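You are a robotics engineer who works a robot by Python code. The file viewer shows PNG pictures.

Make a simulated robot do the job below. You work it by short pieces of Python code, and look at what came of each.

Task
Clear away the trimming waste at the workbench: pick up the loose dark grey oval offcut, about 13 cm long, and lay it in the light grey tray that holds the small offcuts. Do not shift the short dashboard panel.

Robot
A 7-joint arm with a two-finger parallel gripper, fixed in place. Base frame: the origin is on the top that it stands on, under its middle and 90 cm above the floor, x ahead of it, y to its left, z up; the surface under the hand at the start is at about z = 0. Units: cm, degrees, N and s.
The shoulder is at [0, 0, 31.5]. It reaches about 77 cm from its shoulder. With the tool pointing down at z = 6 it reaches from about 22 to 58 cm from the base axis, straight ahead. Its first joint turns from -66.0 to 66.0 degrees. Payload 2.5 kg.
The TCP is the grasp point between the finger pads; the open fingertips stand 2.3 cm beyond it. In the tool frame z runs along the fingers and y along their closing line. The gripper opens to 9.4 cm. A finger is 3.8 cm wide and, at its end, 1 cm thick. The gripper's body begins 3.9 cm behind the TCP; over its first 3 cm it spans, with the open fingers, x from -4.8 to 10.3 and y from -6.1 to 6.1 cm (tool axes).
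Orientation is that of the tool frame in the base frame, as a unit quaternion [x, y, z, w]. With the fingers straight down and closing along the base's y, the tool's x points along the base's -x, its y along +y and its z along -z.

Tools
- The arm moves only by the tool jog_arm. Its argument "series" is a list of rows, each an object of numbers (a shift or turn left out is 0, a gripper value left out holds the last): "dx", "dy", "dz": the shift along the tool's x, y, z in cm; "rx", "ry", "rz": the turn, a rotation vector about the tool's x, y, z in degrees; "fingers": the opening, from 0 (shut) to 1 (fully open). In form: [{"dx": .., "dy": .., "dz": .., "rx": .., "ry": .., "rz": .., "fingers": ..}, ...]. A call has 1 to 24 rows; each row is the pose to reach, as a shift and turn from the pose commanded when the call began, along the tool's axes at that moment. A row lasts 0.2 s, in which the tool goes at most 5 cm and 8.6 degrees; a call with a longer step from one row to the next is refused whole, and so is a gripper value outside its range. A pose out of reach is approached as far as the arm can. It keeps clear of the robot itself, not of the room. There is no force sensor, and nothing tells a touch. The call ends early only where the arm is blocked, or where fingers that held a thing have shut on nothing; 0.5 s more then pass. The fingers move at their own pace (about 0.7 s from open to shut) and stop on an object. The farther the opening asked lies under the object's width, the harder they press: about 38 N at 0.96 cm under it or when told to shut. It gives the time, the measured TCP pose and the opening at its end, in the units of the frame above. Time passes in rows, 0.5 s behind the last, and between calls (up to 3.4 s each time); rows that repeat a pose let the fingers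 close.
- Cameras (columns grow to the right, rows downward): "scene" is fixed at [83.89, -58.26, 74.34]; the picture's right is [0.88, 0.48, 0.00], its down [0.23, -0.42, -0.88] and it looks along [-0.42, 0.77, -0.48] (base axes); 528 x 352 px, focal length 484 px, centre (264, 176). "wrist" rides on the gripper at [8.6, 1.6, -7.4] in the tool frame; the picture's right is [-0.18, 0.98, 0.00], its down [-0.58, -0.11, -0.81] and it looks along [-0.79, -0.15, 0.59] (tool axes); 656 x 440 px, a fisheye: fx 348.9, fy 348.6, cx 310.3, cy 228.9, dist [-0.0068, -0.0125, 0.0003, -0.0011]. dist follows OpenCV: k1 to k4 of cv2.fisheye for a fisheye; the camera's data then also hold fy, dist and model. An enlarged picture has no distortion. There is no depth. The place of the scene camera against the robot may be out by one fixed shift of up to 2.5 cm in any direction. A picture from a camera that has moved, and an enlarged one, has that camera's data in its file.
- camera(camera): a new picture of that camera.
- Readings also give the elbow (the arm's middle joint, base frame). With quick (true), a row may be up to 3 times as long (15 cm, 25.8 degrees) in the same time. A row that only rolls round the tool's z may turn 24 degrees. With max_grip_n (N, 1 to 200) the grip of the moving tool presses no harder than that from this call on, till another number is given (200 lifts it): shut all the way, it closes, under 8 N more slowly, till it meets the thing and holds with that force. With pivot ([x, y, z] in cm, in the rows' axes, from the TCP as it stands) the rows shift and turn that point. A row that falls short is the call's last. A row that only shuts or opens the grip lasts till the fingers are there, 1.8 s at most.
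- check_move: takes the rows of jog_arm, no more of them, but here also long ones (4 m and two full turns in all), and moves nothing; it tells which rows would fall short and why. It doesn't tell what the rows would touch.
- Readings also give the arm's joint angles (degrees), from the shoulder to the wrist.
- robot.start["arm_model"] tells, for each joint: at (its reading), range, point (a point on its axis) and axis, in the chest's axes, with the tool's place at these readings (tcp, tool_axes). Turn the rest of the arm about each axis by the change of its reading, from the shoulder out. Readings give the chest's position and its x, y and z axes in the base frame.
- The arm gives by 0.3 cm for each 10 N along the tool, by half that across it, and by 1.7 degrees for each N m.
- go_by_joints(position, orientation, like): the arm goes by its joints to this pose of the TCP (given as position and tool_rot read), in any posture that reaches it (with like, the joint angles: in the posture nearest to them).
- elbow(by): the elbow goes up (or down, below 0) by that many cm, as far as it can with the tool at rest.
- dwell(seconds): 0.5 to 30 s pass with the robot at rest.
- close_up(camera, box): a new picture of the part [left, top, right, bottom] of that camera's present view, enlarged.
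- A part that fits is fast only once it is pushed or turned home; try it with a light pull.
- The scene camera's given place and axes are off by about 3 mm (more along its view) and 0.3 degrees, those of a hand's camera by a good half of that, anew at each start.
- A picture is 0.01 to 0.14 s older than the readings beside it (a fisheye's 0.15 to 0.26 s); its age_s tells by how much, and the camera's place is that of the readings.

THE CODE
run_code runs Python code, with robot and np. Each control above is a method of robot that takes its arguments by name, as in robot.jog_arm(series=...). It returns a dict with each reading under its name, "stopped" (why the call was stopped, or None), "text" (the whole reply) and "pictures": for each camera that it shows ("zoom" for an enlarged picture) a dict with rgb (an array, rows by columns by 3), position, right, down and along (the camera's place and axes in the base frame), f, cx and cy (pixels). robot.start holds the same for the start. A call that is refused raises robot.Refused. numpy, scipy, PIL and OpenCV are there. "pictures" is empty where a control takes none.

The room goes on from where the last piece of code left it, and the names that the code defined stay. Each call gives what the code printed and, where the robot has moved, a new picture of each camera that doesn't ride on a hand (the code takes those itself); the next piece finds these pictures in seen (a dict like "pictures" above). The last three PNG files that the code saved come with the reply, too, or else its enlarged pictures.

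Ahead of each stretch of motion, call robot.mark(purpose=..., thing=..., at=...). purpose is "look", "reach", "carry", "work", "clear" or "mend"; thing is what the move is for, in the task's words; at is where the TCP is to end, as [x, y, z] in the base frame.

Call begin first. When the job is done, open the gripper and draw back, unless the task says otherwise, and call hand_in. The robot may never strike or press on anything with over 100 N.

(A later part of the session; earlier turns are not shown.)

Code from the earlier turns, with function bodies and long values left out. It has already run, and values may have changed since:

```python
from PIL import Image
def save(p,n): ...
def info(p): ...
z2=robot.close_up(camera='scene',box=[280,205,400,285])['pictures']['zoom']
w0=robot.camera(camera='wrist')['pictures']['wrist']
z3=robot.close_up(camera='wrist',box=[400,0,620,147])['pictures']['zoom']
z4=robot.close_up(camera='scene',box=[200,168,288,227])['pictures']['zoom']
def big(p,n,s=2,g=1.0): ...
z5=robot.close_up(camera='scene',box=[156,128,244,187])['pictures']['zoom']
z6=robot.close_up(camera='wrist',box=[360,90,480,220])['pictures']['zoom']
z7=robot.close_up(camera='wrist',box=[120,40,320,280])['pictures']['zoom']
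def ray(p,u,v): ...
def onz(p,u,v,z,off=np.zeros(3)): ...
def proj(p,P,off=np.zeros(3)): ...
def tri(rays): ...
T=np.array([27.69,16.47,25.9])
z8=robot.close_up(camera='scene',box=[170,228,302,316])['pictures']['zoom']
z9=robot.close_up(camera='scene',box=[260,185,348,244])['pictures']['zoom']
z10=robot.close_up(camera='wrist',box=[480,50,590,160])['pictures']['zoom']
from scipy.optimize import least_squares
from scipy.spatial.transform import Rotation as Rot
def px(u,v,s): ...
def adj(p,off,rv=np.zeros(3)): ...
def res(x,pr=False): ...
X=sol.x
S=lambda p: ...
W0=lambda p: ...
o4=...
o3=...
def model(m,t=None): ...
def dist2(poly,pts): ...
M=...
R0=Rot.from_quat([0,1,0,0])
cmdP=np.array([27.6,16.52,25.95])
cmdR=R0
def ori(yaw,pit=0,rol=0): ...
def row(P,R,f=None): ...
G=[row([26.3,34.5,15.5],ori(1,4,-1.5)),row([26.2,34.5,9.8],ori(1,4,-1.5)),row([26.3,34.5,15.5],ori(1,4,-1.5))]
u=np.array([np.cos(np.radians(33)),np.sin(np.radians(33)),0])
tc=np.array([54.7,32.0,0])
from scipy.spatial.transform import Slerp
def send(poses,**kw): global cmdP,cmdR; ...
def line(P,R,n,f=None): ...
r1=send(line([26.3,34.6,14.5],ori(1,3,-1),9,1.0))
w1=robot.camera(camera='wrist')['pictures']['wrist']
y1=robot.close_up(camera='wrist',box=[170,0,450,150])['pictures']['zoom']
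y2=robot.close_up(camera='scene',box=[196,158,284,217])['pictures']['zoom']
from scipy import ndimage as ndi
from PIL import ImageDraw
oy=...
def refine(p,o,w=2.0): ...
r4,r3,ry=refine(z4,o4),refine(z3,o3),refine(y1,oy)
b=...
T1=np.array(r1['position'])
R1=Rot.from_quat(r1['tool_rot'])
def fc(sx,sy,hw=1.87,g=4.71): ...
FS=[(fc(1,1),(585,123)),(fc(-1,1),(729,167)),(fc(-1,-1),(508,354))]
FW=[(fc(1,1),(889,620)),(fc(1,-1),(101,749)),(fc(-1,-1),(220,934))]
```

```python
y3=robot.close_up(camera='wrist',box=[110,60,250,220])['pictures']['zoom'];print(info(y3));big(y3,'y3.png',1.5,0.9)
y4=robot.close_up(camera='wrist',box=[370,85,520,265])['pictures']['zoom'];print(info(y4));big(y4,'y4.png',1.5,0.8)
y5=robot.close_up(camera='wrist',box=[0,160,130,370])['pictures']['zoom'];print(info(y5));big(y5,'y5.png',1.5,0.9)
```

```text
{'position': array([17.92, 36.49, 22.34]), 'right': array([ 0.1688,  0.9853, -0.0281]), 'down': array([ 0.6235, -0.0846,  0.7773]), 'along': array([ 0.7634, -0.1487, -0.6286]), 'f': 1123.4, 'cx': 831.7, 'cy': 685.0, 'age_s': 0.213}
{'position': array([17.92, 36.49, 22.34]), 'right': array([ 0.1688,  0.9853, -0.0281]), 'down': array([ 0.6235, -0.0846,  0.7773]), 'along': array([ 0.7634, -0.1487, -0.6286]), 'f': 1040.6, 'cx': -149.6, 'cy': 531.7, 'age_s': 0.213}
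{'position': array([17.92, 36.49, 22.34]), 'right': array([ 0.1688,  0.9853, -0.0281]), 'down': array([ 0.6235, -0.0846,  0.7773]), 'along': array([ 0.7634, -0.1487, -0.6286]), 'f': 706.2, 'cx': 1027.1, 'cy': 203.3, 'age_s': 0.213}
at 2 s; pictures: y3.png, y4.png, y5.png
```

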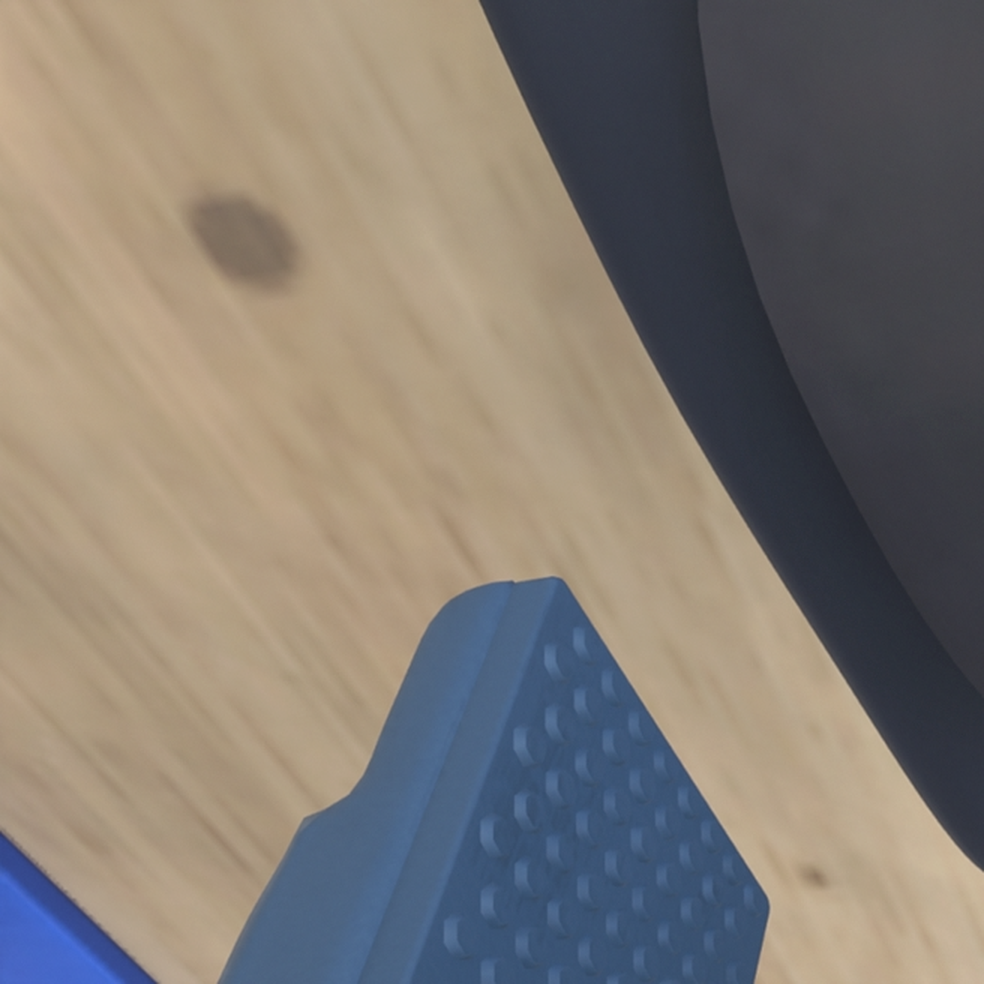

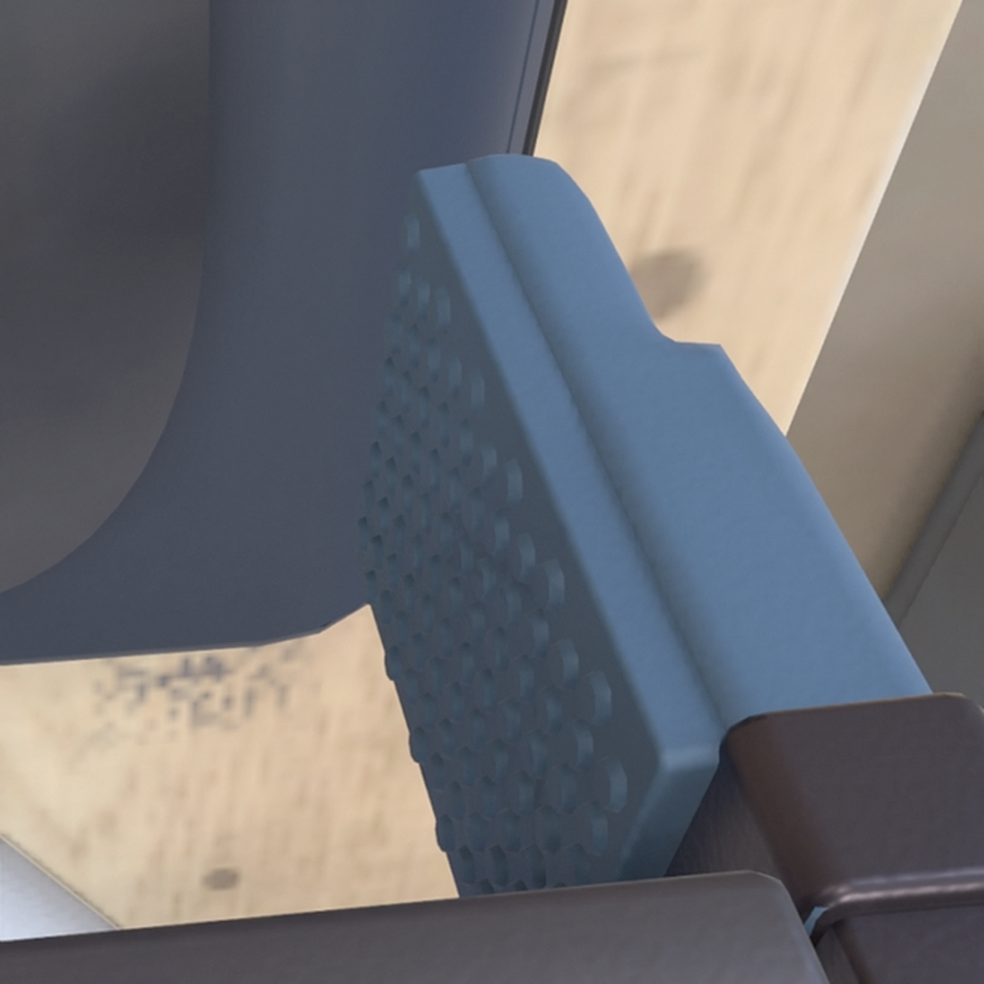

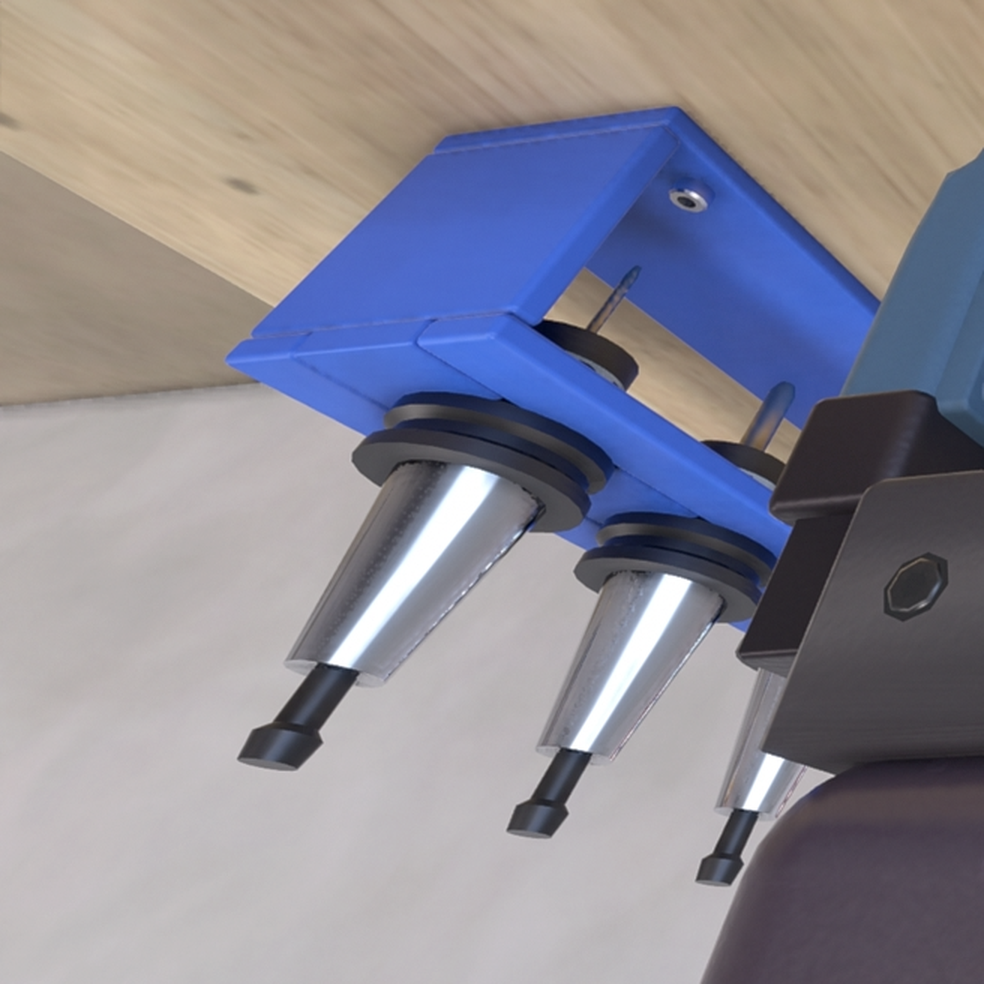

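```python
def O(p,k,u,v,s): return (p,k,np.array([u/s,v/s]))   # k: 's' or index of hand pose
LM=[([O(z3,0,65,735,1.5),O(z8,'s',587,77,2)],0),
([O(z3,0,67,680,1.5),O(z8,'s',518,49,2)],0),
([O(z3,0,68,612,1.5),O(z8,'s',449,45,2)],1),
([O(z10,0,447,760,1.5),O(z9,'s',966,397,2)],1),
([O(z10,0,207,805,1.5),O(y4,1,220,879,1.5)],1),
([O(z7,0,277,388,1.5),O(z8,'s',96,392,2),O(y5,1,225,360,1.5)],0),
([O(z7,0,354,374,1.5),O(z8,'s',148,342,2),O(y5,1,291,356,1.5)],0),
([O(z7,0,487,349,1.5),O(z8,'s',231,263,2),O(y5,1,415,343,1.5)],0),
([O(z7,0,539,872,1.5),O(z8,'s',526,160,2),O(y5,1,529,833,1.5)],0),
([O(z8,'s',302,82,2),O(y5,1,267,764,1.5)],0),
([O(z8,'s',764,243,2),O(y5,1,714,882,1.5)],0),
([O(z6,0,245,52,1.5),O(z8,'s',766,224,2),O(y3,1,816,878,1.5)],1),
([O(z7,0,117,300,1.5),O(y5,1,240,185,1.5)],1),
([O(z7,0,613,172,1.5),O(y5,1,677,106,1.5)],0),
]
FO=[((1,1),O(z5,'s',621,354,2),0),((-1,1),O(z5,'s',786,397,2),0),((-1,-1),O(z5,'s',482,619,2),0),
((1,1),O(y2,'s',584,124,2),1),((-1,1),O(y2,'s',729,168,2),1),((-1,-1),O(y2,'s',509,355,2),1),
((1,1),O(y4,1,417,171,1.5),1),((1,-1),O(y3,1,560,575,1.5),1),((-1,-1),O(y3,1,771,905,1.5),1)]
PO=[dict(cmd=np.array([27.6,16.52,25.95]),Rc=R0,T=T,R=Rot.from_quat(robot.start['tool_rot']),cam=w0),dict(cmd=cmdP.copy(),Rc=cmdR,T=T1,R=R1,cam=w1)]
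OV=[(z4,'s',r4+.5),(z3,0,r3+.5),(y1,1,ry+.5)]
def axes(p):return Rot.from_matrix(np.c_[p['right'],p['down'],p['along']])
Rm=PO[0]['R'].inv()*axes(w0); tm=np.array([8.6,1.6,-7.4])
print(np.degrees((Rm.inv()*R1.inv()*axes(w1)).as_rotvec()))
rvd=lambda v:Rot.from_rotvec(np.radians(v))
def model2(m):
    t=np.linspace(0,2*np.pi,361)
    cx,cy,cz,a,b,n,yaw,pit,rol,kx,k3,tw,e4=m
    c,s=np.cos(t),np.sin(t); r=(np.abs(c)**n+np.abs(s)**n)**(-1/n)*(1+e4*np.sin(2*t)**2*np.cos(2*t))
    x=a*r*c;y=b*r*s
    P=np.c_[x,y,kx*(x/a)**2+k3*(x/a)**3+tw*x*y/a/b]
    return Rot.from_euler('ZYX',[yaw,pit,rol],degrees=True).apply(P)+[cx,cy,cz]
def unpack(x):
    n=len(PO);H=[(PO[i]['cmd']+x[28+6*i:31+6*i],rvd(x[31+6*i:34+6*i])*PO[i]['R']) for i in range(n)]
    def cam(p,k):
        if k=='s':return adj(p,x[:3],x[3:6])
        q=dict(p);P,R=H[k];q['position']=P+R.apply(tm+x[6:9]);A=(R*rvd(x[9:12])*Rm).as_matrix()
        q['right'],q['down'],q['along']=A.T;return q
    return H,cam
def BA(x,pr=False):
    H,cam=unpack(x);r=[]
    for ob,t in LM:
        cs=[cam(p,k) for p,k,_ in ob];P,_=tri([ray(c,*o[2]) for c,o in zip(cs,ob)])
        e=np.concatenate([proj(c,P)[0]-o[2] for c,o in zip(cs,ob)]);r+=list(e/1.0)
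        if t:r.append((P[2]-x[12])/0.05)
        if pr:print(P.round(2),e.round(1))
    for s,(p,k,o),i in FO:
        e=proj(cam(p,k),H[i][0]+H[i][1].apply(fc(*s,1.85+x[13],4.75+x[14])))[0]-o;r+=list(e/(0.7 if k=='s' else 2))
        if pr:print('finger',k,i,e.round(1))
    m=model2(x[15:28])
    for p,k,o in OV:
        e=dist2(proj(cam(p,k),m),o);r+=list(e/1.0)
        if pr:print('oval',k,np.sqrt(np.mean(e**2)).round(2))
    r+=list(x[:3]/1.5)+list(x[3:6]/0.25)+list(x[6:9]/0.2)+list(x[9:12]/0.25)+[x[12]/0.3,x[13]/0.1,x[14]/0.1]+list(x[24:28]/0.5)
    for i,po in enumerate(PO):
        r+=list((H[i][0]-po['cmd'])/0.12)+list((H[i][0]-po['T'])/0.1)+list(x[31+6*i:34+6*i]/0.2)
    return np.array(r)
x0=np.zeros(28+12);x0[:6]=X[:6];x0[15:26]=M
so=least_squares(BA,x0,loss='soft_l1');XB=so.x;BA(XB,True)
np.set_printoptions(suppress=True,linewidth=150)
def rep(so):
    x=so.x;sd=np.sqrt(np.diag(np.linalg.inv(so.jac.T@so.jac)))
    print('scene',x[:6].round(2),'mount',x[6:12].round(2),'tab,fing',x[12:15].round(2));print('oval',x[15:28].round(2),'\nsd',sd[15:28].round(2));print('poses',x[28:].reshape(-1,6).round(2))
rep(so)
```

```text
[ 0.03634334 -0.0868209  -0.20155065]
[31.44 26.47  0.14] [-0.2 -0.1  0.2 -0.2]
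[28.93 26.29  0.43] [ 0.4  0.4 -0.7  0.3]
[26.42 26.16 -0.17] [-0.  -0.  -0.  -0.1]
[49.68 46.95 -0.16] [ 0.1  0.1 -0.1 -0. ]
[50.15 40.93 -0.23] [-0.1 -0.2  0.2  0.2]
[33.22 -0.04  8.  ] [-0.5 -0.2  0.3 -0.1 -0.  -0. ]
[33.21  2.11  8.05] [-0.7  0.5 -0.1 -0.5  1.2 -0.7]
[33.21  5.73  8.03] [ 0.2  0.5 -0.2 -0.2 -0.  -0.5]
[43.76  3.94 16.47] [ 0.5  0.1 -0.4  0.2 -0.2  0.2]
[37.31  3.96 16.48] [-0.  -0.1 -0.1 -0. ]
[50.22  3.96 16.46] [-0.2  0.   0.2  0.1]
[39.76 23.11 -0.22] [ 1.   0.3  0.4 -0.1 -1.4 -0.7]
[34.05 -8.91 -0.21] [-0.4 -0.5  0.5  0.4]
[33.26  7.81 -0.2 ] [-0.1 -0.3  0.2  0.2]
finger s 0 [-0.  -0.1]
finger s 0 [0.7 0.1]
finger s 0 [0.1 0.1]
finger s 1 [-3.4 -0.1]
finger s 1 [-2.4  0.5]
finger s 1 [-4.1  0.2]
finger 1 1 [1.  1.1]
finger 1 1 [0.4 0.5]
finger 1 1 [1.1 0.7]
oval s 1.12
oval 0 0.78
oval 1 1.66
scene [ 0.53  0.26 -1.4  -0.05  0.14  0.23] mount [ 0.19 -0.01 -0.19  0.11 -0.1   0.08] tab,fing [-0.2   0.04  0.06]
oval [26.09 34.45  7.98  6.74  4.14  2.45  1.03  3.63 -1.39 -0.32  0.06  0.08 -0.01] 
sd [0.08 0.08 0.09 0.04 0.03 0.03 0.3  0.51 0.32 0.04 0.07 0.04 0.01]
poses [[ 0.01  0.03 -0.    0.07 -0.27 -0.05]
 [-0.01 -0.04 -0.07 -0.2   0.02 -0.02]]
at 2 s; pictures: none, as the robot has not moved
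```

```python
PO=[PO[0],dict(PO[1],loose=3.0),dict(PO[1])]
FO=[(s,o,(2 if(i==1 and o[1]=='s') else i)) for s,o,i in FO]
def BA2(x,pr=False):
    r=BA(x,pr);n=len(PO)
    for i,po in enumerate(PO):
        a=len(r)-9*(n-i);r[a:a+9]/=po.get('loose',1)
    return r
so=least_squares(BA2,np.r_[XB,np.zeros(6)],loss='soft_l1');XB=so.x;BA(XB,True);rep(so)
H,cam=unpack(XB);m=model2(XB[15:28])
for i in(73,90,107,253,270,287):print(m[i].round(2))
c=cam(z4,'s');g=np.asarray(z4['rgb']).astype(float).mean(2)
for i in(253,270,287):
    dz=np.arange(0.15,-0.6,-0.05);q=proj(c,m[i]+dz[:,None]*[0,0,1])-.5
    print(ndi.map_coordinates(g,q[:,::-1].T,order=1).round(0))
print(dz.round(2))
for z in(3.8,):
  print([onz(cam(z2,'s'),u_,v,z).round(1) for u_,v in[(66,91),(412,77),(483,229),(96,245)]])
print('tray corner',tri([ray(cam(z6,0),186/1.5,716/1.5),ray(cam(z2,'s'),99,242)]),tri([ray(cam(w1,1),488/1.5,366/1.5),ray(cam(z2,'s'),71,93)]))
```

```text
[31.4  26.32  0.35] [-0.1 -0.1  0.1 -0.2]
[28.91 26.14  0.64] [ 0.5  0.5 -0.8  0.3]
[26.42 26.01  0.05] [ 0.1  0.1 -0.2 -0. ]
[49.5  46.63  0.01] [ 0.5  0.3 -0.3  0.3]
[49.9  40.6   0.01] [-0.1 -0.1  0.1  0.2]
[33.15  0.03  8.15] [-0.7 -0.4  0.6 -0.1 -0.4  0. ]
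[33.14  2.17  8.2 ] [-0.9  0.3  0.2 -0.5  1.  -0.7]
[33.14  5.75  8.18] [-0.   0.4 -0.  -0.2 -0.  -0.4]
[43.59  3.98 16.54] [ 0.1 -0.2 -0.2  0.   0.   0.3]
[37.19  4.   16.54] [ 0.  -0.1 -0.1 -0. ]
[50.    3.98 16.53] [-0.1 -0.   0.1  0. ]
[39.64 22.96  0.  ] [ 0.6  0.5  0.1 -0.1 -0.8 -0.6]
[34.   -8.79 -0.  ] [-0.2 -0.3  0.3  0.2]
[33.19  7.82  0.03] [-0.1 -0.2  0.2  0.2]
finger s 0 [-0.2  0.2]
finger s 0 [0.1 0.2]
finger s 0 [-0.  -0.2]
finger s 2 [-0.2 -0.2]
finger s 2 [ 0.4 -0. ]
finger s 2 [-0.3  0.1]
finger 1 1 [0.3 0.6]
finger 1 1 [-0.1  0.4]
finger 1 1 [ 0.3 -0.8]
oval s 1.02
oval 0 0.92
oval 1 1.51
scene [-0.07  0.76 -1.85 -0.05  0.16  0.14] mount [ 0.11 -0.01 -0.09  0.11 -0.2   0.1 ] tab,fing [0.01 0.01 0.02]
oval [26.09 34.18  8.18  6.68  4.07  2.47  1.11  3.79 -1.32 -0.38  0.06  0.09 -0.02] 
sd [0.09 0.14 0.12 0.05 0.04 0.03 0.29 0.51 0.33 0.04 0.07 0.03 0.01]
poses [[-0.01 -0.02 -0.   -0.   -0.16 -0.04]
 [-0.04 -0.32  0.   -0.21  0.05  0.05]
 [ 0.02  0.03 -0.09 -0.03 -0.02  0.05]]
[28.01 38.22  7.95]
[26.01 38.25  8.09]
[24.   38.14  8.16]
[24.17 30.14  8.4 ]
[26.18 30.11  8.28]
[28.17 30.22  8.08]
[85. 88. 92. 55. 21. 17. 19. 19. 17. 18. 33. 46. 50. 53. 56.]
[85. 88. 81. 31. 12. 14. 14. 14. 13. 21. 47. 63. 63. 64. 67.]
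[81. 84. 86. 47. 15. 13. 13. 14. 13. 18. 52. 63. 66. 66. 68.]
[ 0.15  0.1   0.05 -0.   -0.05 -0.1  -0.15 -0.2  -0.25 -0.3  -0.35 -0.4  -0.45 -0.5  -0.55]
[array([42.6, 32.7,  3.8]), array([59.2, 43.4,  3.8]), array([66.6, 31.8,  3.8]), array([49.8, 21.1,  3.8])]
tray corner (array([49.99999447, 21.28517655,  4.09137545]), [np.float64(0.1350630549660791), np.float64(0.13506305496608043)]) (array([42.94171942, 32.42107626,  3.91644465]), [np.float64(0.06586388295468981), np.float64(0.0658638829546903)])
at 2 s; pictures: none, as the robot has not moved
```

```python
Rg=ori(1.1,3.8,-1.3);nz=Rg.apply([0,0,-1])
Cg=np.array([26.09,34.25,8.15])
r2=send(line(Cg+nz*(2.3+0.9),Rg,5,1.0))
w2=robot.camera(camera='wrist')['pictures']['wrist'];print(info(w2))
v1=robot.close_up(camera='wrist',box=[140,0,480,230])['pictures']['zoom'];print(info(v1),v1['rgb'].shape);big(v1,'v1.png',1.5,0.7)
v2=robot.close_up(camera='scene',box=[196,158,284,217])['pictures']['zoom'];print(info(v2));big(v2,'v2.png',2,0.7)
```

```text
time_s: 3.6
position: [26.24, 34.32, 11.19]
tool_rot: [-0.011, 0.999, -0.013, -0.034]
finger_gap: 9.42
joint angles: [-47.8, 46.4, 5.3, 95.6, -2.7, 41.8, 52.3]
elbow: [15.85, 17.67, 50.1]
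joints allow a turn about the tool's z of: [130.0, -270.0]
chest position: [0.04, 0.08, 31.6]
chest axes: [[1.0, 0.0, 0.0], [0.0, 1.0, 0.0], [0.0, 0.0, 1.0]]
{'position': array([18.02, 35.99, 19.25]), 'right': array([ 0.1592,  0.9866, -0.0366]), 'down': array([ 0.6352, -0.074 ,  0.7688]), 'along': array([ 0.7557, -0.1456, -0.6385]), 'f': 348.9, 'cx': 310.3, 'cy': 228.9, 'fy': 348.6, 'dist': array([-0.0068, -0.0125,  0.0003, -0.0011]), 'model': 'fisheye', 'age_s': 0.218}
{'position': array([18.02, 35.99, 19.25]), 'right': array([ 0.1592,  0.9866, -0.0366]), 'down': array([ 0.6352, -0.074 ,  0.7688]), 'along': array([ 0.7557, -0.1456, -0.6385]), 'f': 507.0, 'cx': 328.5, 'cy': 548.0, 'age_s': 0.218} (656, 656, 3)
{'position': array([ 83.89, -58.26,  74.34]), 'right': array([0.8766, 0.4813, 0.    ]), 'down': array([ 0.2329, -0.4242, -0.8751]), 'along': array([-0.4212,  0.7671, -0.4839]), 'f': 2884.9, 'cx': 407.2, 'cy': 107.4, 'age_s': 0.043}
at 4 s; pictures: scene, v1.png, v2.png
```

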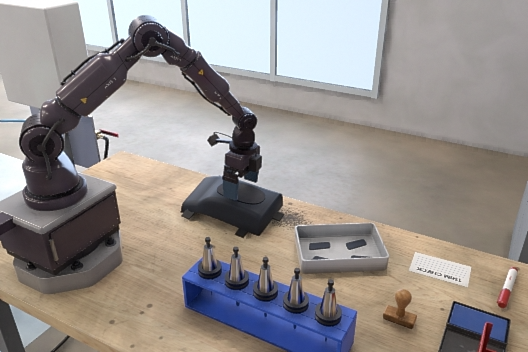

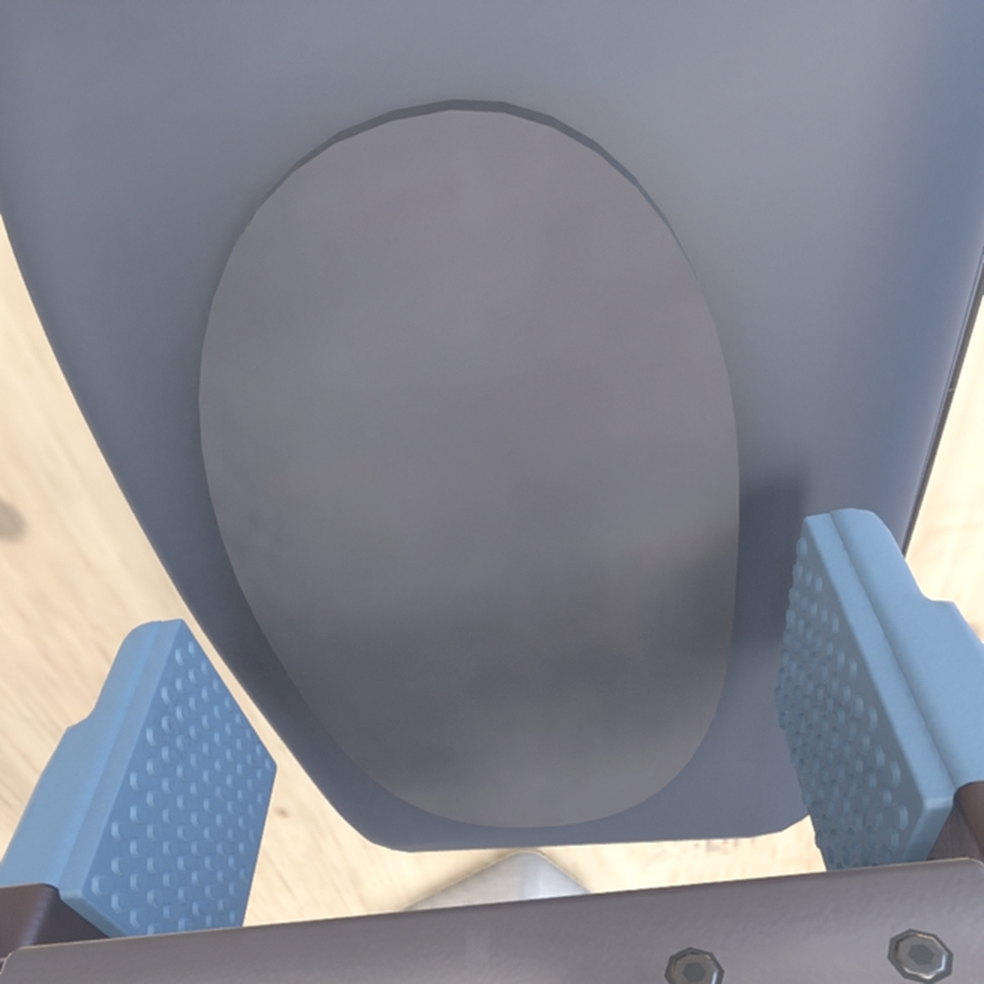

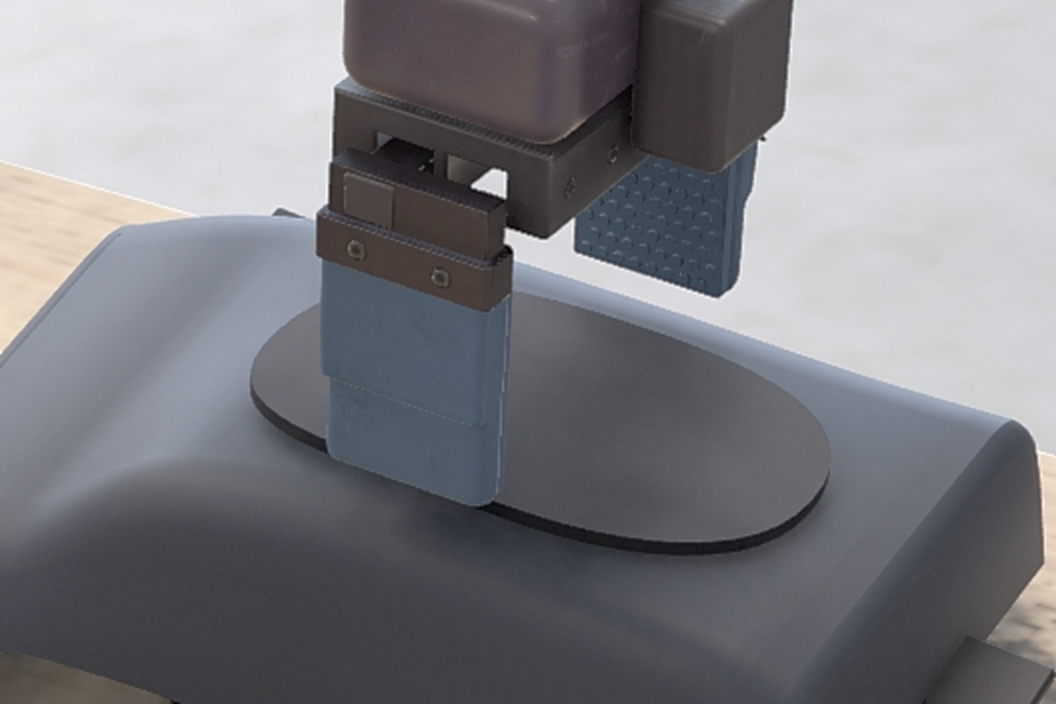

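```python
ov=np.array([(453,110),(503,112),(551,127),(595,152),(632,187),(664,229),(690,273),(711,319),(726,370),(736,435),(739,500),(737,580),(732,650),(718,712),(690,762),(650,797),(590,821),(525,828),(460,821),(405,799),(360,765),(315,714),(272,650),(235,575),(209,490),(200,420),(203,355),(214,297),(233,249),(259,208),(295,172),(341,141),(396,121)])/1.5
rv_=refine(v1,ov)
p2=dict(cmd=cmdP.copy(),Rc=cmdR,T=np.array(r2['position']),R=Rot.from_quat(r2['tool_rot']))
print(cmdP)
PO=PO[:3]+[dict(p2,loose=1.3),dict(p2)]
OV=OV[:3]+[(v1,3,rv_+.5)]
FO=FO[:9]+[((1,1),O(v2,'s',574,251,2),4),((-1,1),O(v2,'s',720,298,2),4),((-1,-1),O(v2,'s',503,492,2),4)]
LM[11]=(LM[11][0][:3]+[O(v1,3,281,812,1.5)],1)
so=least_squares(BA2,np.r_[XB[:46],np.zeros(12)],loss='soft_l1');XB=so.x;BA(XB,True);rep(so)
H,cam=unpack(XB);m=model2(XB[15:28])
for k in(3,4):
  print(k,H[k][1].inv().apply(m[[73,90,107,253,270,287]]-H[k][0]).round(2))
im=Image.open('v1.png');d=ImageDraw.Draw(im)
for q in proj(cam(v1,3),m)[::4]*1.5:d.ellipse([*(q-1),*(q+1)],fill='red')
im.save('v1.png')
im=Image.open('v2.png');d=ImageDraw.Draw(im)
for q in proj(cam(v2,'s'),m)[::4]*2:d.ellipse([*(q-1),*(q+1)],fill='red')
im.save('v2.png')
```

```text
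[26.3005891  34.32665637 11.34214286]
[31.37 26.37  0.23] [-0.  -0.  -0.  -0.1]
[28.87 26.19  0.52] [ 0.6  0.6 -0.9  0.4]
[26.38 26.06 -0.07] [ 0.2  0.2 -0.3  0. ]
[49.56 46.77 -0.12] [ 0.4  0.2 -0.2  0.2]
[49.97 40.74 -0.13] [ 0.  0. -0. -0.]
[33.12 -0.03  8.08] [-0.6 -0.5  0.6 -0.  -0.4  0.1]
[33.11  2.11  8.14] [-0.9  0.3  0.1 -0.4  1.1 -0.6]
[33.11  5.71  8.11] [ 0.   0.3 -0.1 -0.2  0.1 -0.3]
[43.6   3.93 16.51] [-0.  -0.2 -0.1 -0.  -0.   0.3]
[37.18  3.95 16.51] [-0.  -0.1 -0.  -0. ]
[50.03  3.93 16.5 ] [ 0.  -0.1 -0.1 -0. ]
[39.63 23.   -0.12] [ 0.6  0.2  0.   0.  -0.8 -0.9  0.1  0.3]
[33.99 -8.91 -0.12] [-0.2 -0.3  0.3  0.2]
[33.16  7.78 -0.08] [-0.1 -0.3  0.2  0.2]
finger s 0 [-0.3  0.1]
finger s 0 [0.2 0.2]
finger s 0 [-0.1 -0. ]
finger s 2 [-0.3 -0.3]
finger s 2 [ 0.5 -0.1]
finger s 2 [-0.3  0.2]
finger 1 1 [0.5 0.7]
finger 1 1 [0.  0.4]
finger 1 1 [ 0.3 -0.7]
finger s 4 [0.1 0.1]
finger s 4 [-0.2  0.4]
finger s 4 [ 0.  -0.6]
oval s 1.43
oval 0 1.4
oval 1 1.11
oval 3 0.95
scene [ 0.    0.47 -1.65 -0.06  0.13  0.09] mount [ 0.16 -0.02 -0.14  0.06 -0.21  0.06] tab,fing [-0.11  0.02  0.04]
oval [26.03 34.26  8.13  6.73  4.1   2.45  0.96  4.02 -1.67 -0.43  0.11  0.18 -0.02] 
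sd [0.06 0.08 0.08 0.04 0.03 0.02 0.27 0.51 0.33 0.04 0.07 0.03 0.  ]
poses [[-0.05 -0.02 -0.01 -0.05 -0.15 -0.08]
 [-0.11 -0.24 -0.05 -0.23  0.04  0.05]
 [ 0.03  0.03 -0.11 -0.07 -0.03  0.04]
 [-0.04 -0.02  0.02  0.07 -0.02  0.2 ]
 [-0.01 -0.   -0.1   0.15  0.01  0.02]]
3 [[-2.03  4.05  3.25]
 [-0.01  4.14  3.26]
 [ 2.01  4.09  3.35]
 [ 2.07 -3.97  3.21]
 [ 0.05 -4.06  3.22]
 [-1.97 -4.01  3.32]]
4 [[-1.99  4.03  3.14]
 [ 0.03  4.12  3.15]
 [ 2.05  4.05  3.24]
 [ 2.09 -4.01  3.09]
 [ 0.07 -4.09  3.1 ]
 [-1.95 -4.03  3.19]]
at 4 s; pictures: v1.png, v2.png
```

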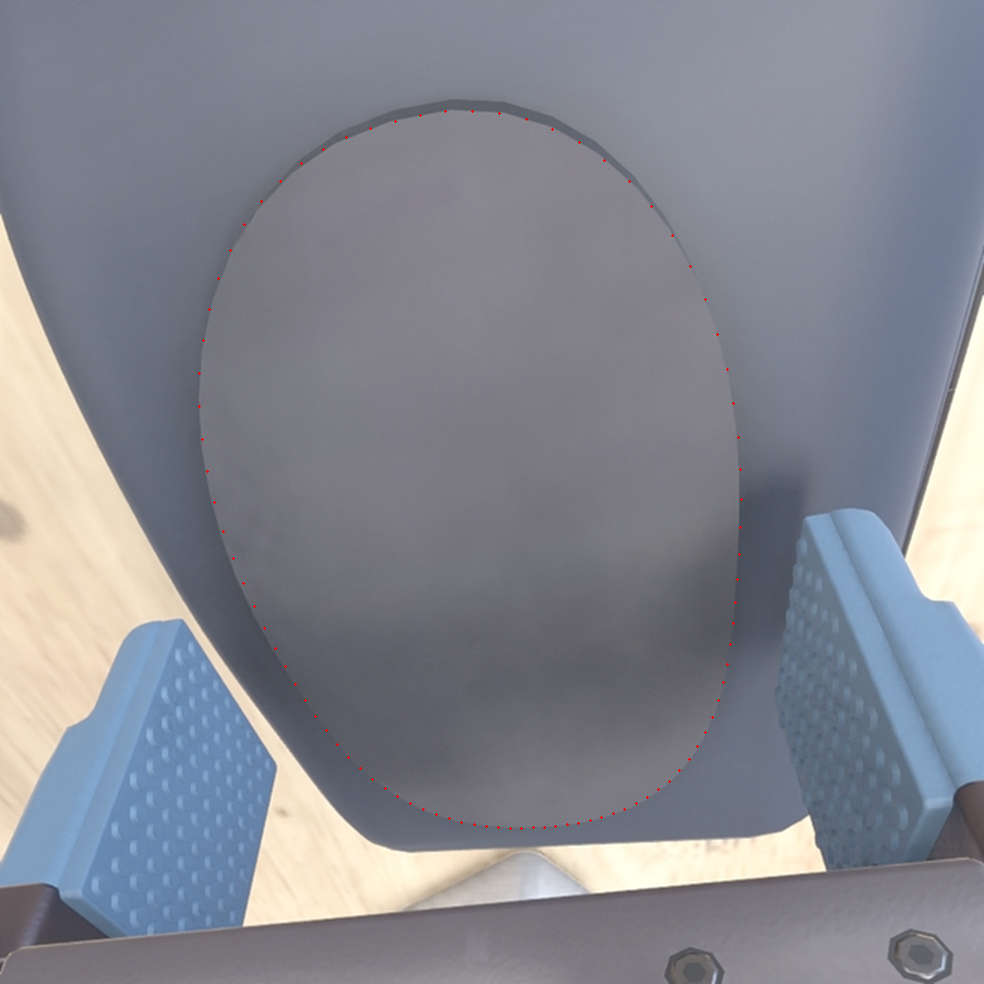

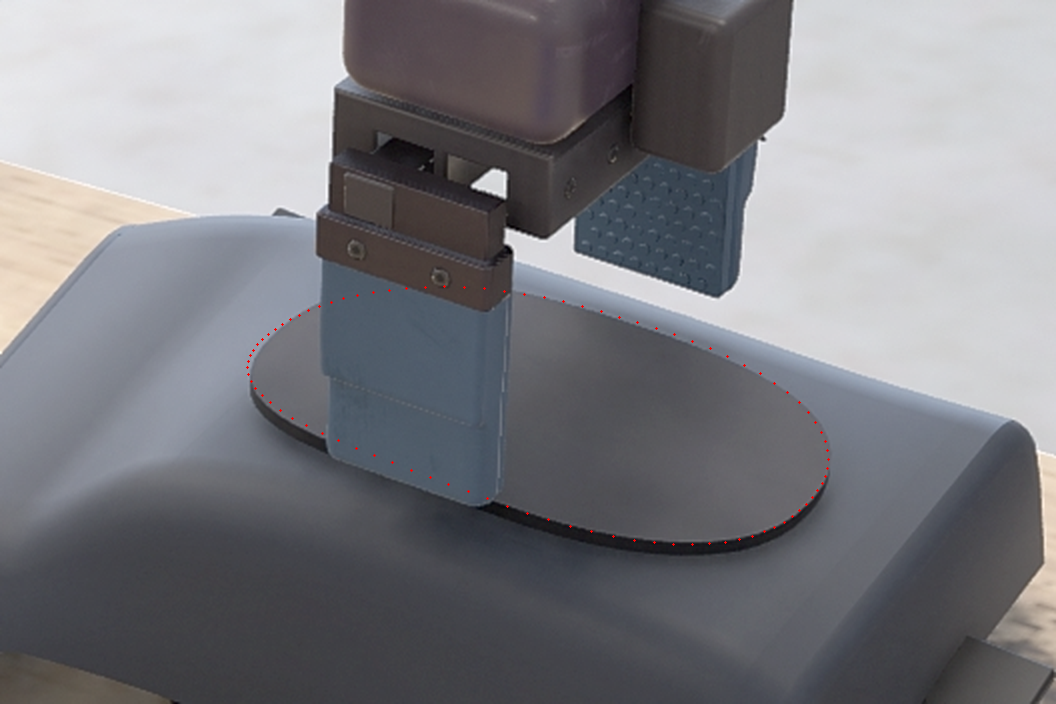

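```python
Pg=cmdP+Rg.apply([0,0.02,1.12])
r3_=send(line(Pg,Rg,3,1.0)+[(Pg,Rg,1.0),(Pg,Rg,0.0)],max_grip_n=15)
g1=robot.close_up(camera='wrist',box=[140,0,480,230])['pictures']['zoom'];big(g1,'g1.png',1.5,0.7)
g2=robot.close_up(camera='scene',box=[196,158,284,217])['pictures']['zoom'];big(g2,'g2.png',2,0.7)
```

```text
time_s: 5.4
position: [26.12, 34.28, 10.26]
tool_rot: [-0.011, 0.999, -0.013, -0.033]
finger_gap: 8.14
joint angles: [-48.0, 47.8, 5.2, 95.5, -2.7, 40.4, 52.5]
elbow: [15.73, 18.15, 49.58]
joints allow a turn about the tool's z of: [130.0, -270.0]
chest position: [0.04, 0.08, 31.6]
chest axes: [[1.0, 0.0, 0.0], [0.0, 1.0, 0.0], [0.0, 0.0, 1.0]]
at 5 s; pictures: scene, g1.png, g2.png
```

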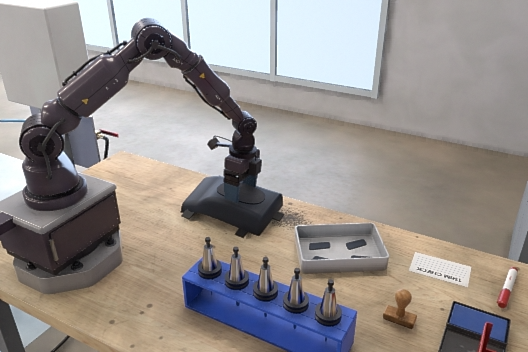

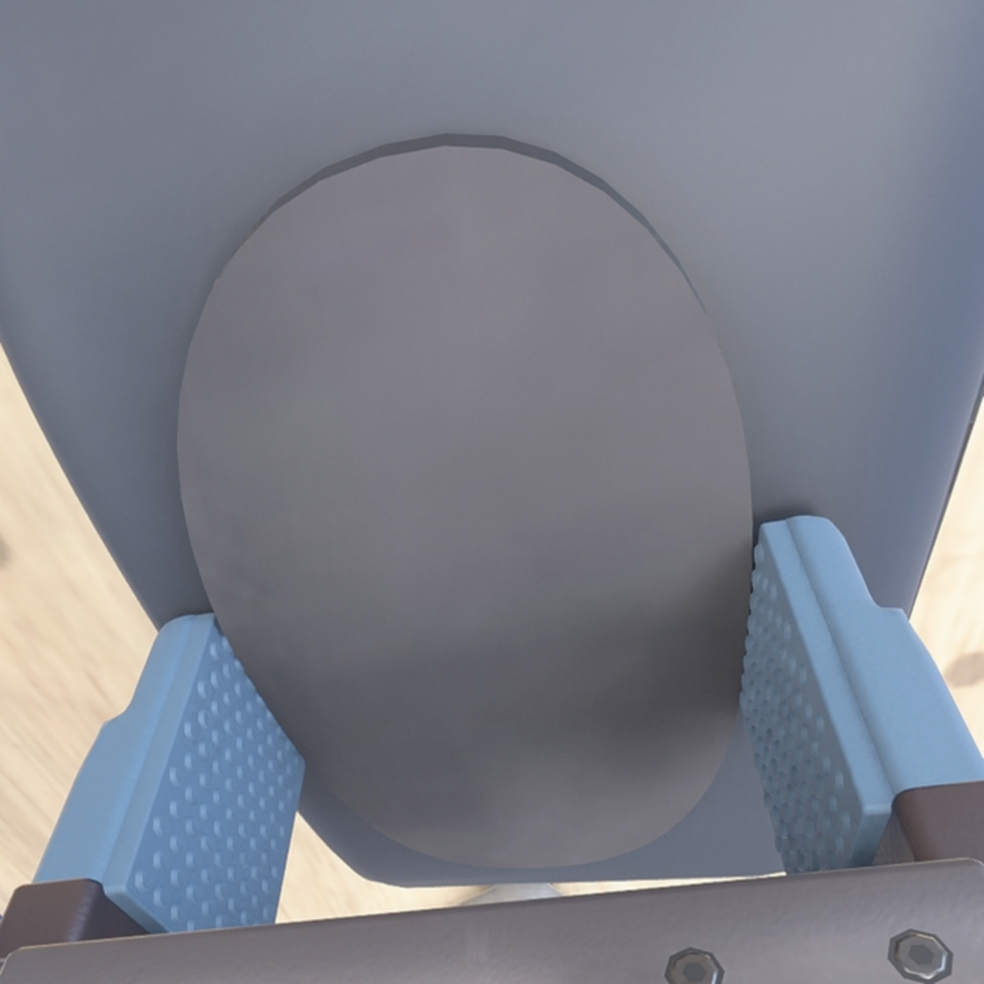

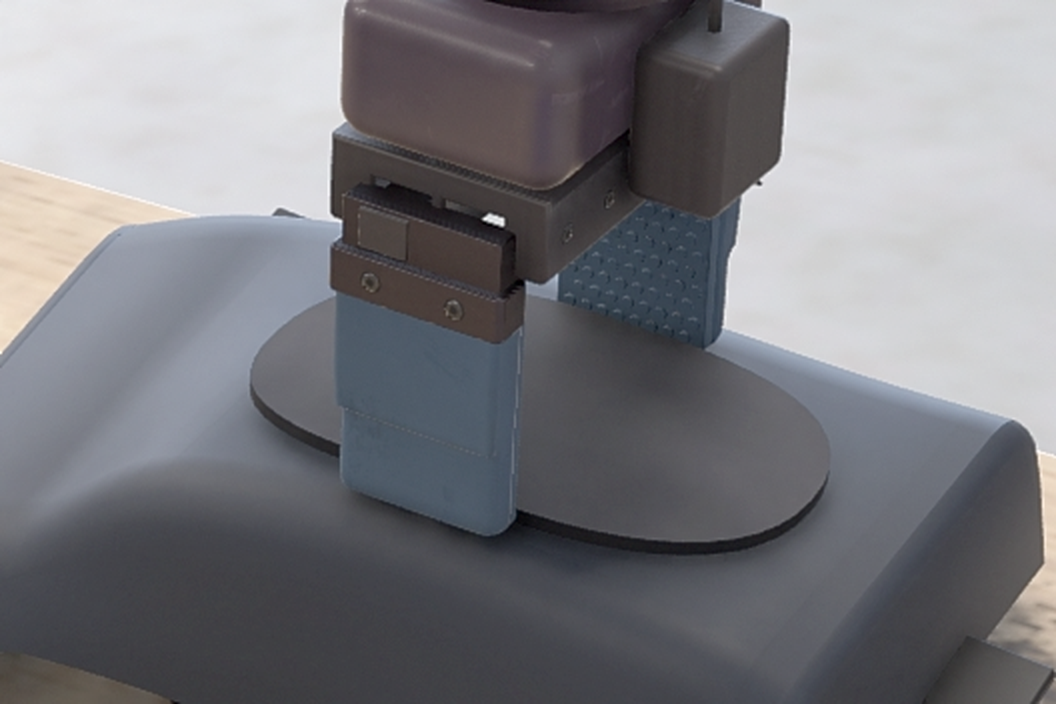

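```python
t1=robot.close_up(camera='scene',box=[288,212,394,282])['pictures']['zoom'];big(t1,'t1.png',2,1)
c=cam(z2,'s')
print(tri([ray(cam(z6,0),186/1.5,716/1.5),ray(c,99,242)]),tri([ray(cam(w1,1),488/1.5,366/1.5),ray(c,71,93)]))
Q=np.array([onz(c,u_,v,3.9) for u_,v in[(65,90.5),(412,77),(483,230),(96,246)]]);print(Q.round(2))
tc=Q.mean(0)*[1,1,0];e=(Q[1]-Q[0]+Q[2]-Q[3])/2;ty=np.degrees(np.arctan2(e[1],e[0]));u=e/np.linalg.norm(e);vv=np.array([-u[1],u[0],0])
print(tc,ty,np.c_[(Q-tc)@u,(Q-tc)@vv].round(2))
for q in[(175,177),(335,171),(160,225),(315,222)]:
    P=onz(c,*q,0.6)-tc;print('small',round(P@u,1),round(P@vv,1))
for back in(1.0,1.5,2.0):
  for lean in(0,2,3,4,5):
    P=tc-u*back
    print(back,lean,robot.check_move(series=[row(cmdP+[0,0,4],Rg),row(P+[0,0,9],ori(ty,-7)),row(P+[0,0,3.4],ori(ty,-lean))])['text'][:100])
im=Image.open('t1.png');d=ImageDraw.Draw(im)
for z in(3.9,-0.1):
  for q in proj(cam(t1,'s'),Q*[1,1,0]+[0,0,z])*2:d.ellipse([*(q-2),*(q+2)],fill='red')
im.save('t1.png')
```

```text
(array([50.0424421 , 21.30767546,  4.00081677]), [np.float64(0.13936574979958238), np.float64(0.13936574979957037)]) (array([42.96557777, 32.50037666,  3.81542102]), [np.float64(0.05974202928830881), np.float64(0.05974202928830627)])
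[[42.62 32.53  3.9 ]
 [59.36 43.2   3.9 ]
 [66.81 31.55  3.9 ]
 [49.97 20.87  3.9 ]]
[54.68942107 32.03922929  0.        ] 32.446686204556926 [[-9.92  6.89]
 [ 9.93  6.91]
 [ 9.96 -6.91]
 [-9.97 -6.89]]
small -4.2 2.9
small 4.8 2.8
small -5.7 -1.3
small 2.7 -1.6
1.0 0 would fall short: row 2, 3 (row 2: the arm is stretched; short by 0.5 cm and 1.0 degrees; no clear p
1.0 2 would fall short: row 2, 3 (row 2: the arm is stretched; short by 0.5 cm and 1.0 degrees; no clear p
1.0 3 would fall short: row 2, 3 (row 2: the arm is stretched; short by 0.5 cm and 1.0 degrees; no clear p
1.0 4 would fall short: row 2, 3 (row 2: the arm is stretched; short by 0.5 cm and 1.0 degrees; no clear p
1.0 5 would fall short: row 2, 3 (row 2: the arm is stretched; short by 0.5 cm and 1.0 degrees; no clear p
1.5 0 would fall short: row 3 (row 3: the arm is stretched; short by 5.0 cm and 7.0 degrees; no clear post
1.5 2 would fall short: row 3 (row 3: the arm is stretched; short by 4.7 cm and 5.0 degrees; no clear post
1.5 3 would fall short: row 3 (row 3: the arm is stretched; short by 4.6 cm and 3.0 degrees; no clear post
1.5 4 would fall short: row 3 (row 3: the arm is stretched; short by 4.4 cm and 3.0 degrees; no clear post
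1.5 5 would fall short: row 3 (row 3: the arm is stretched; short by 3.7 cm and 1.0 degrees; no clear post
2.0 0 would fall short: row 3 (row 3: the arm is stretched; short by 3.9 cm and 5.0 degrees; no clear post
2.0 2 would fall short: row 3 (row 3: the arm is stretched; short by 3.5 cm and 4.0 degrees; no clear post
2.0 3 would fall short: row 3 (row 3: the arm is stretched; short by 2.9 cm and 2.0 degrees; no clear post
2.0 4 would fall short: row 3 (row 3: the arm is stretched; short by 2.6 cm and 1.0 degrees; no clear post
2.0 5 would fall short: row 3 (row 3: the arm is stretched; short by 1.7 cm and 1.0 degrees; no clear post
at 5 s; pictures: scene, t1.png
```

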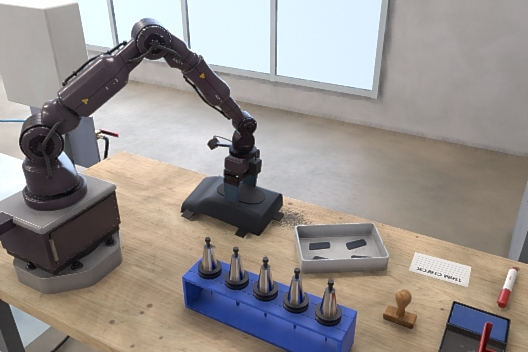

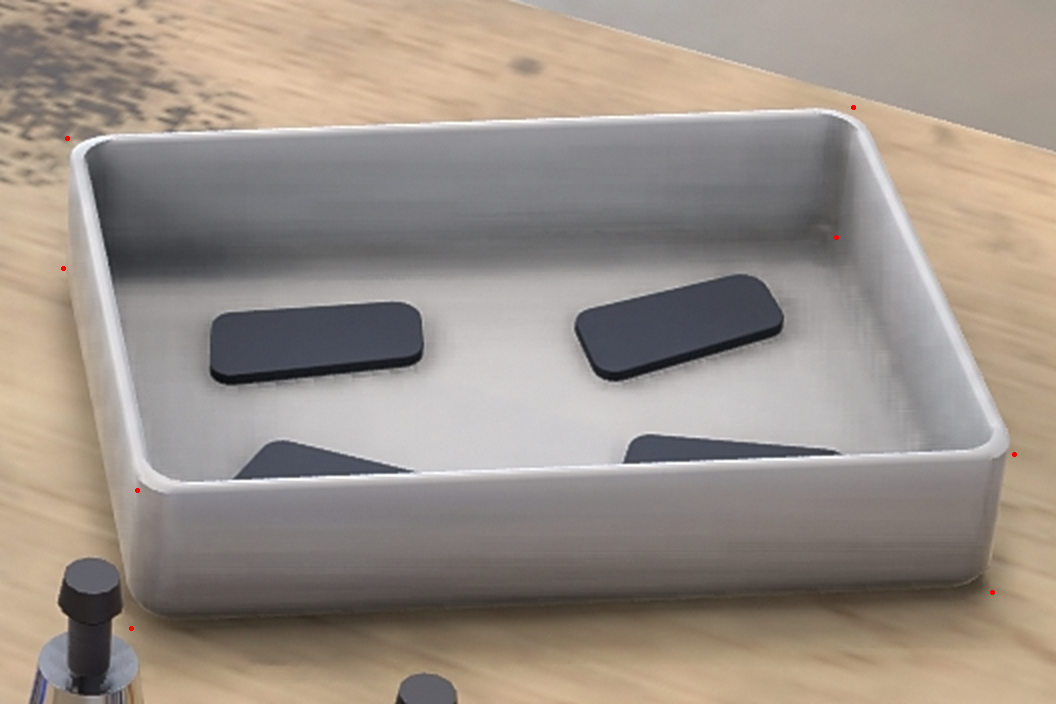

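```python
Pp=tc-u*2.25+[0,0,3.85];Rp=ori(ty,-6)
Pa=tc-u*2.25+[0,0,9.0];Ra=ori(ty,-6)
def bez(cp,s):
    cp=[np.array(c,float) for c in cp]
    while len(cp)>1:cp=[a+(b-a)*s for a,b in zip(cp,cp[1:])]
    return cp[0]
cp=[cmdP,cmdP+nz*4,cmdP+nz*7.5,Pa+[-3,0,7.5],Pa+[0,0,4],Pa]
sl=Slerp([0,1],Rot.concatenate([cmdR,Ra]));N=20;path=[]
ss=lambda t:(lambda t:t*t*(3-2*t))(np.clip(t,0,1))
for i in range(1,N+1):
    s=ss(i/N);path.append((bez(cp,s),sl(ss((s-0.15)/0.75)),None))
ml=Rg.inv().apply(m-(Pg+[0,0,-0.05]))+[0,0,0.3]
for P,R,_ in path:
    W=P+R.apply(ml);over=W[W[:,0]<37];print(P.round(1),W[:,2].min().round(1),over[:,2].min().round(1) if len(over) else '')
ck=robot.check_move(series=[row(*p) for p in path]+[row((Pa+Pp)/2,Rp),row(Pp-[0,0,.3],Rp)])['text'];print(ck)
if ck.startswith('every row'):
    robot.mark(purpose='carry',thing='dark grey oval offcut',at=[round(float(a),1) for a in Pp])
    r4_=send(path)
    h1=robot.close_up(camera='wrist',box=[140,0,480,230])['pictures']['zoom'];big(h1,'h1.png',1.5,0.8)
    h2=robot.close_up(camera='scene',box=[272,195,404,283])['pictures']['zoom'];big(h2,'h2.png',2,0.8)
```

```text
[26.2 34.3 10.4] 7.2 7.2
[26.3 34.3 10.8] 7.6 7.6
[26.4 34.3 11.4] 8.3 8.3
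[26.6 34.3 12.2] 9.1 9.1
[27.1 34.3 13.1] 9.9 9.9
[28.1 34.2 13.9] 10.8 10.8
[29.8 33.9 14.7] 11.6 11.6
[32.3 33.6 15.3] 12.3 12.5
[35.3 33.1 15.6] 12.7 12.8
[38.8 32.6 15.5] 12.6 12.6
[42.3 32.1 15.2] 12.1 12.1
[45.6 31.7 14.6] 11.3 
[48.3 31.3 13.8] 10.4 
[50.3 31.1 12.9] 9.4 
[51.6 30.9 11.9] 8.4 
[52.3 30.9 11. ] 7.4 
[52.6 30.8 10.2] 6.6 
[52.8 30.8  9.6] 6.0 
[52.8 30.8  9.1] 5.6 
[52.8 30.8  9. ] 5.4 
every row is in reach
time_s: 9.6
position: [52.67, 30.77, 9.0]
tool_rot: [-0.279, 0.959, 0.016, 0.051]
finger_gap: 8.13
joint angles: [-27.6, 80.9, 10.2, 29.3, -10.6, 64.1, 0.4]
elbow: [26.44, 14.29, 33.58]
joints allow a turn about the tool's z of: [180.0, -180.0]
chest position: [0.04, 0.08, 31.6]
chest axes: [[1.0, 0.0, 0.0], [0.0, 1.0, 0.0], [0.0, 0.0, 1.0]]
at 10 s; pictures: scene, h1.png, h2.png
```

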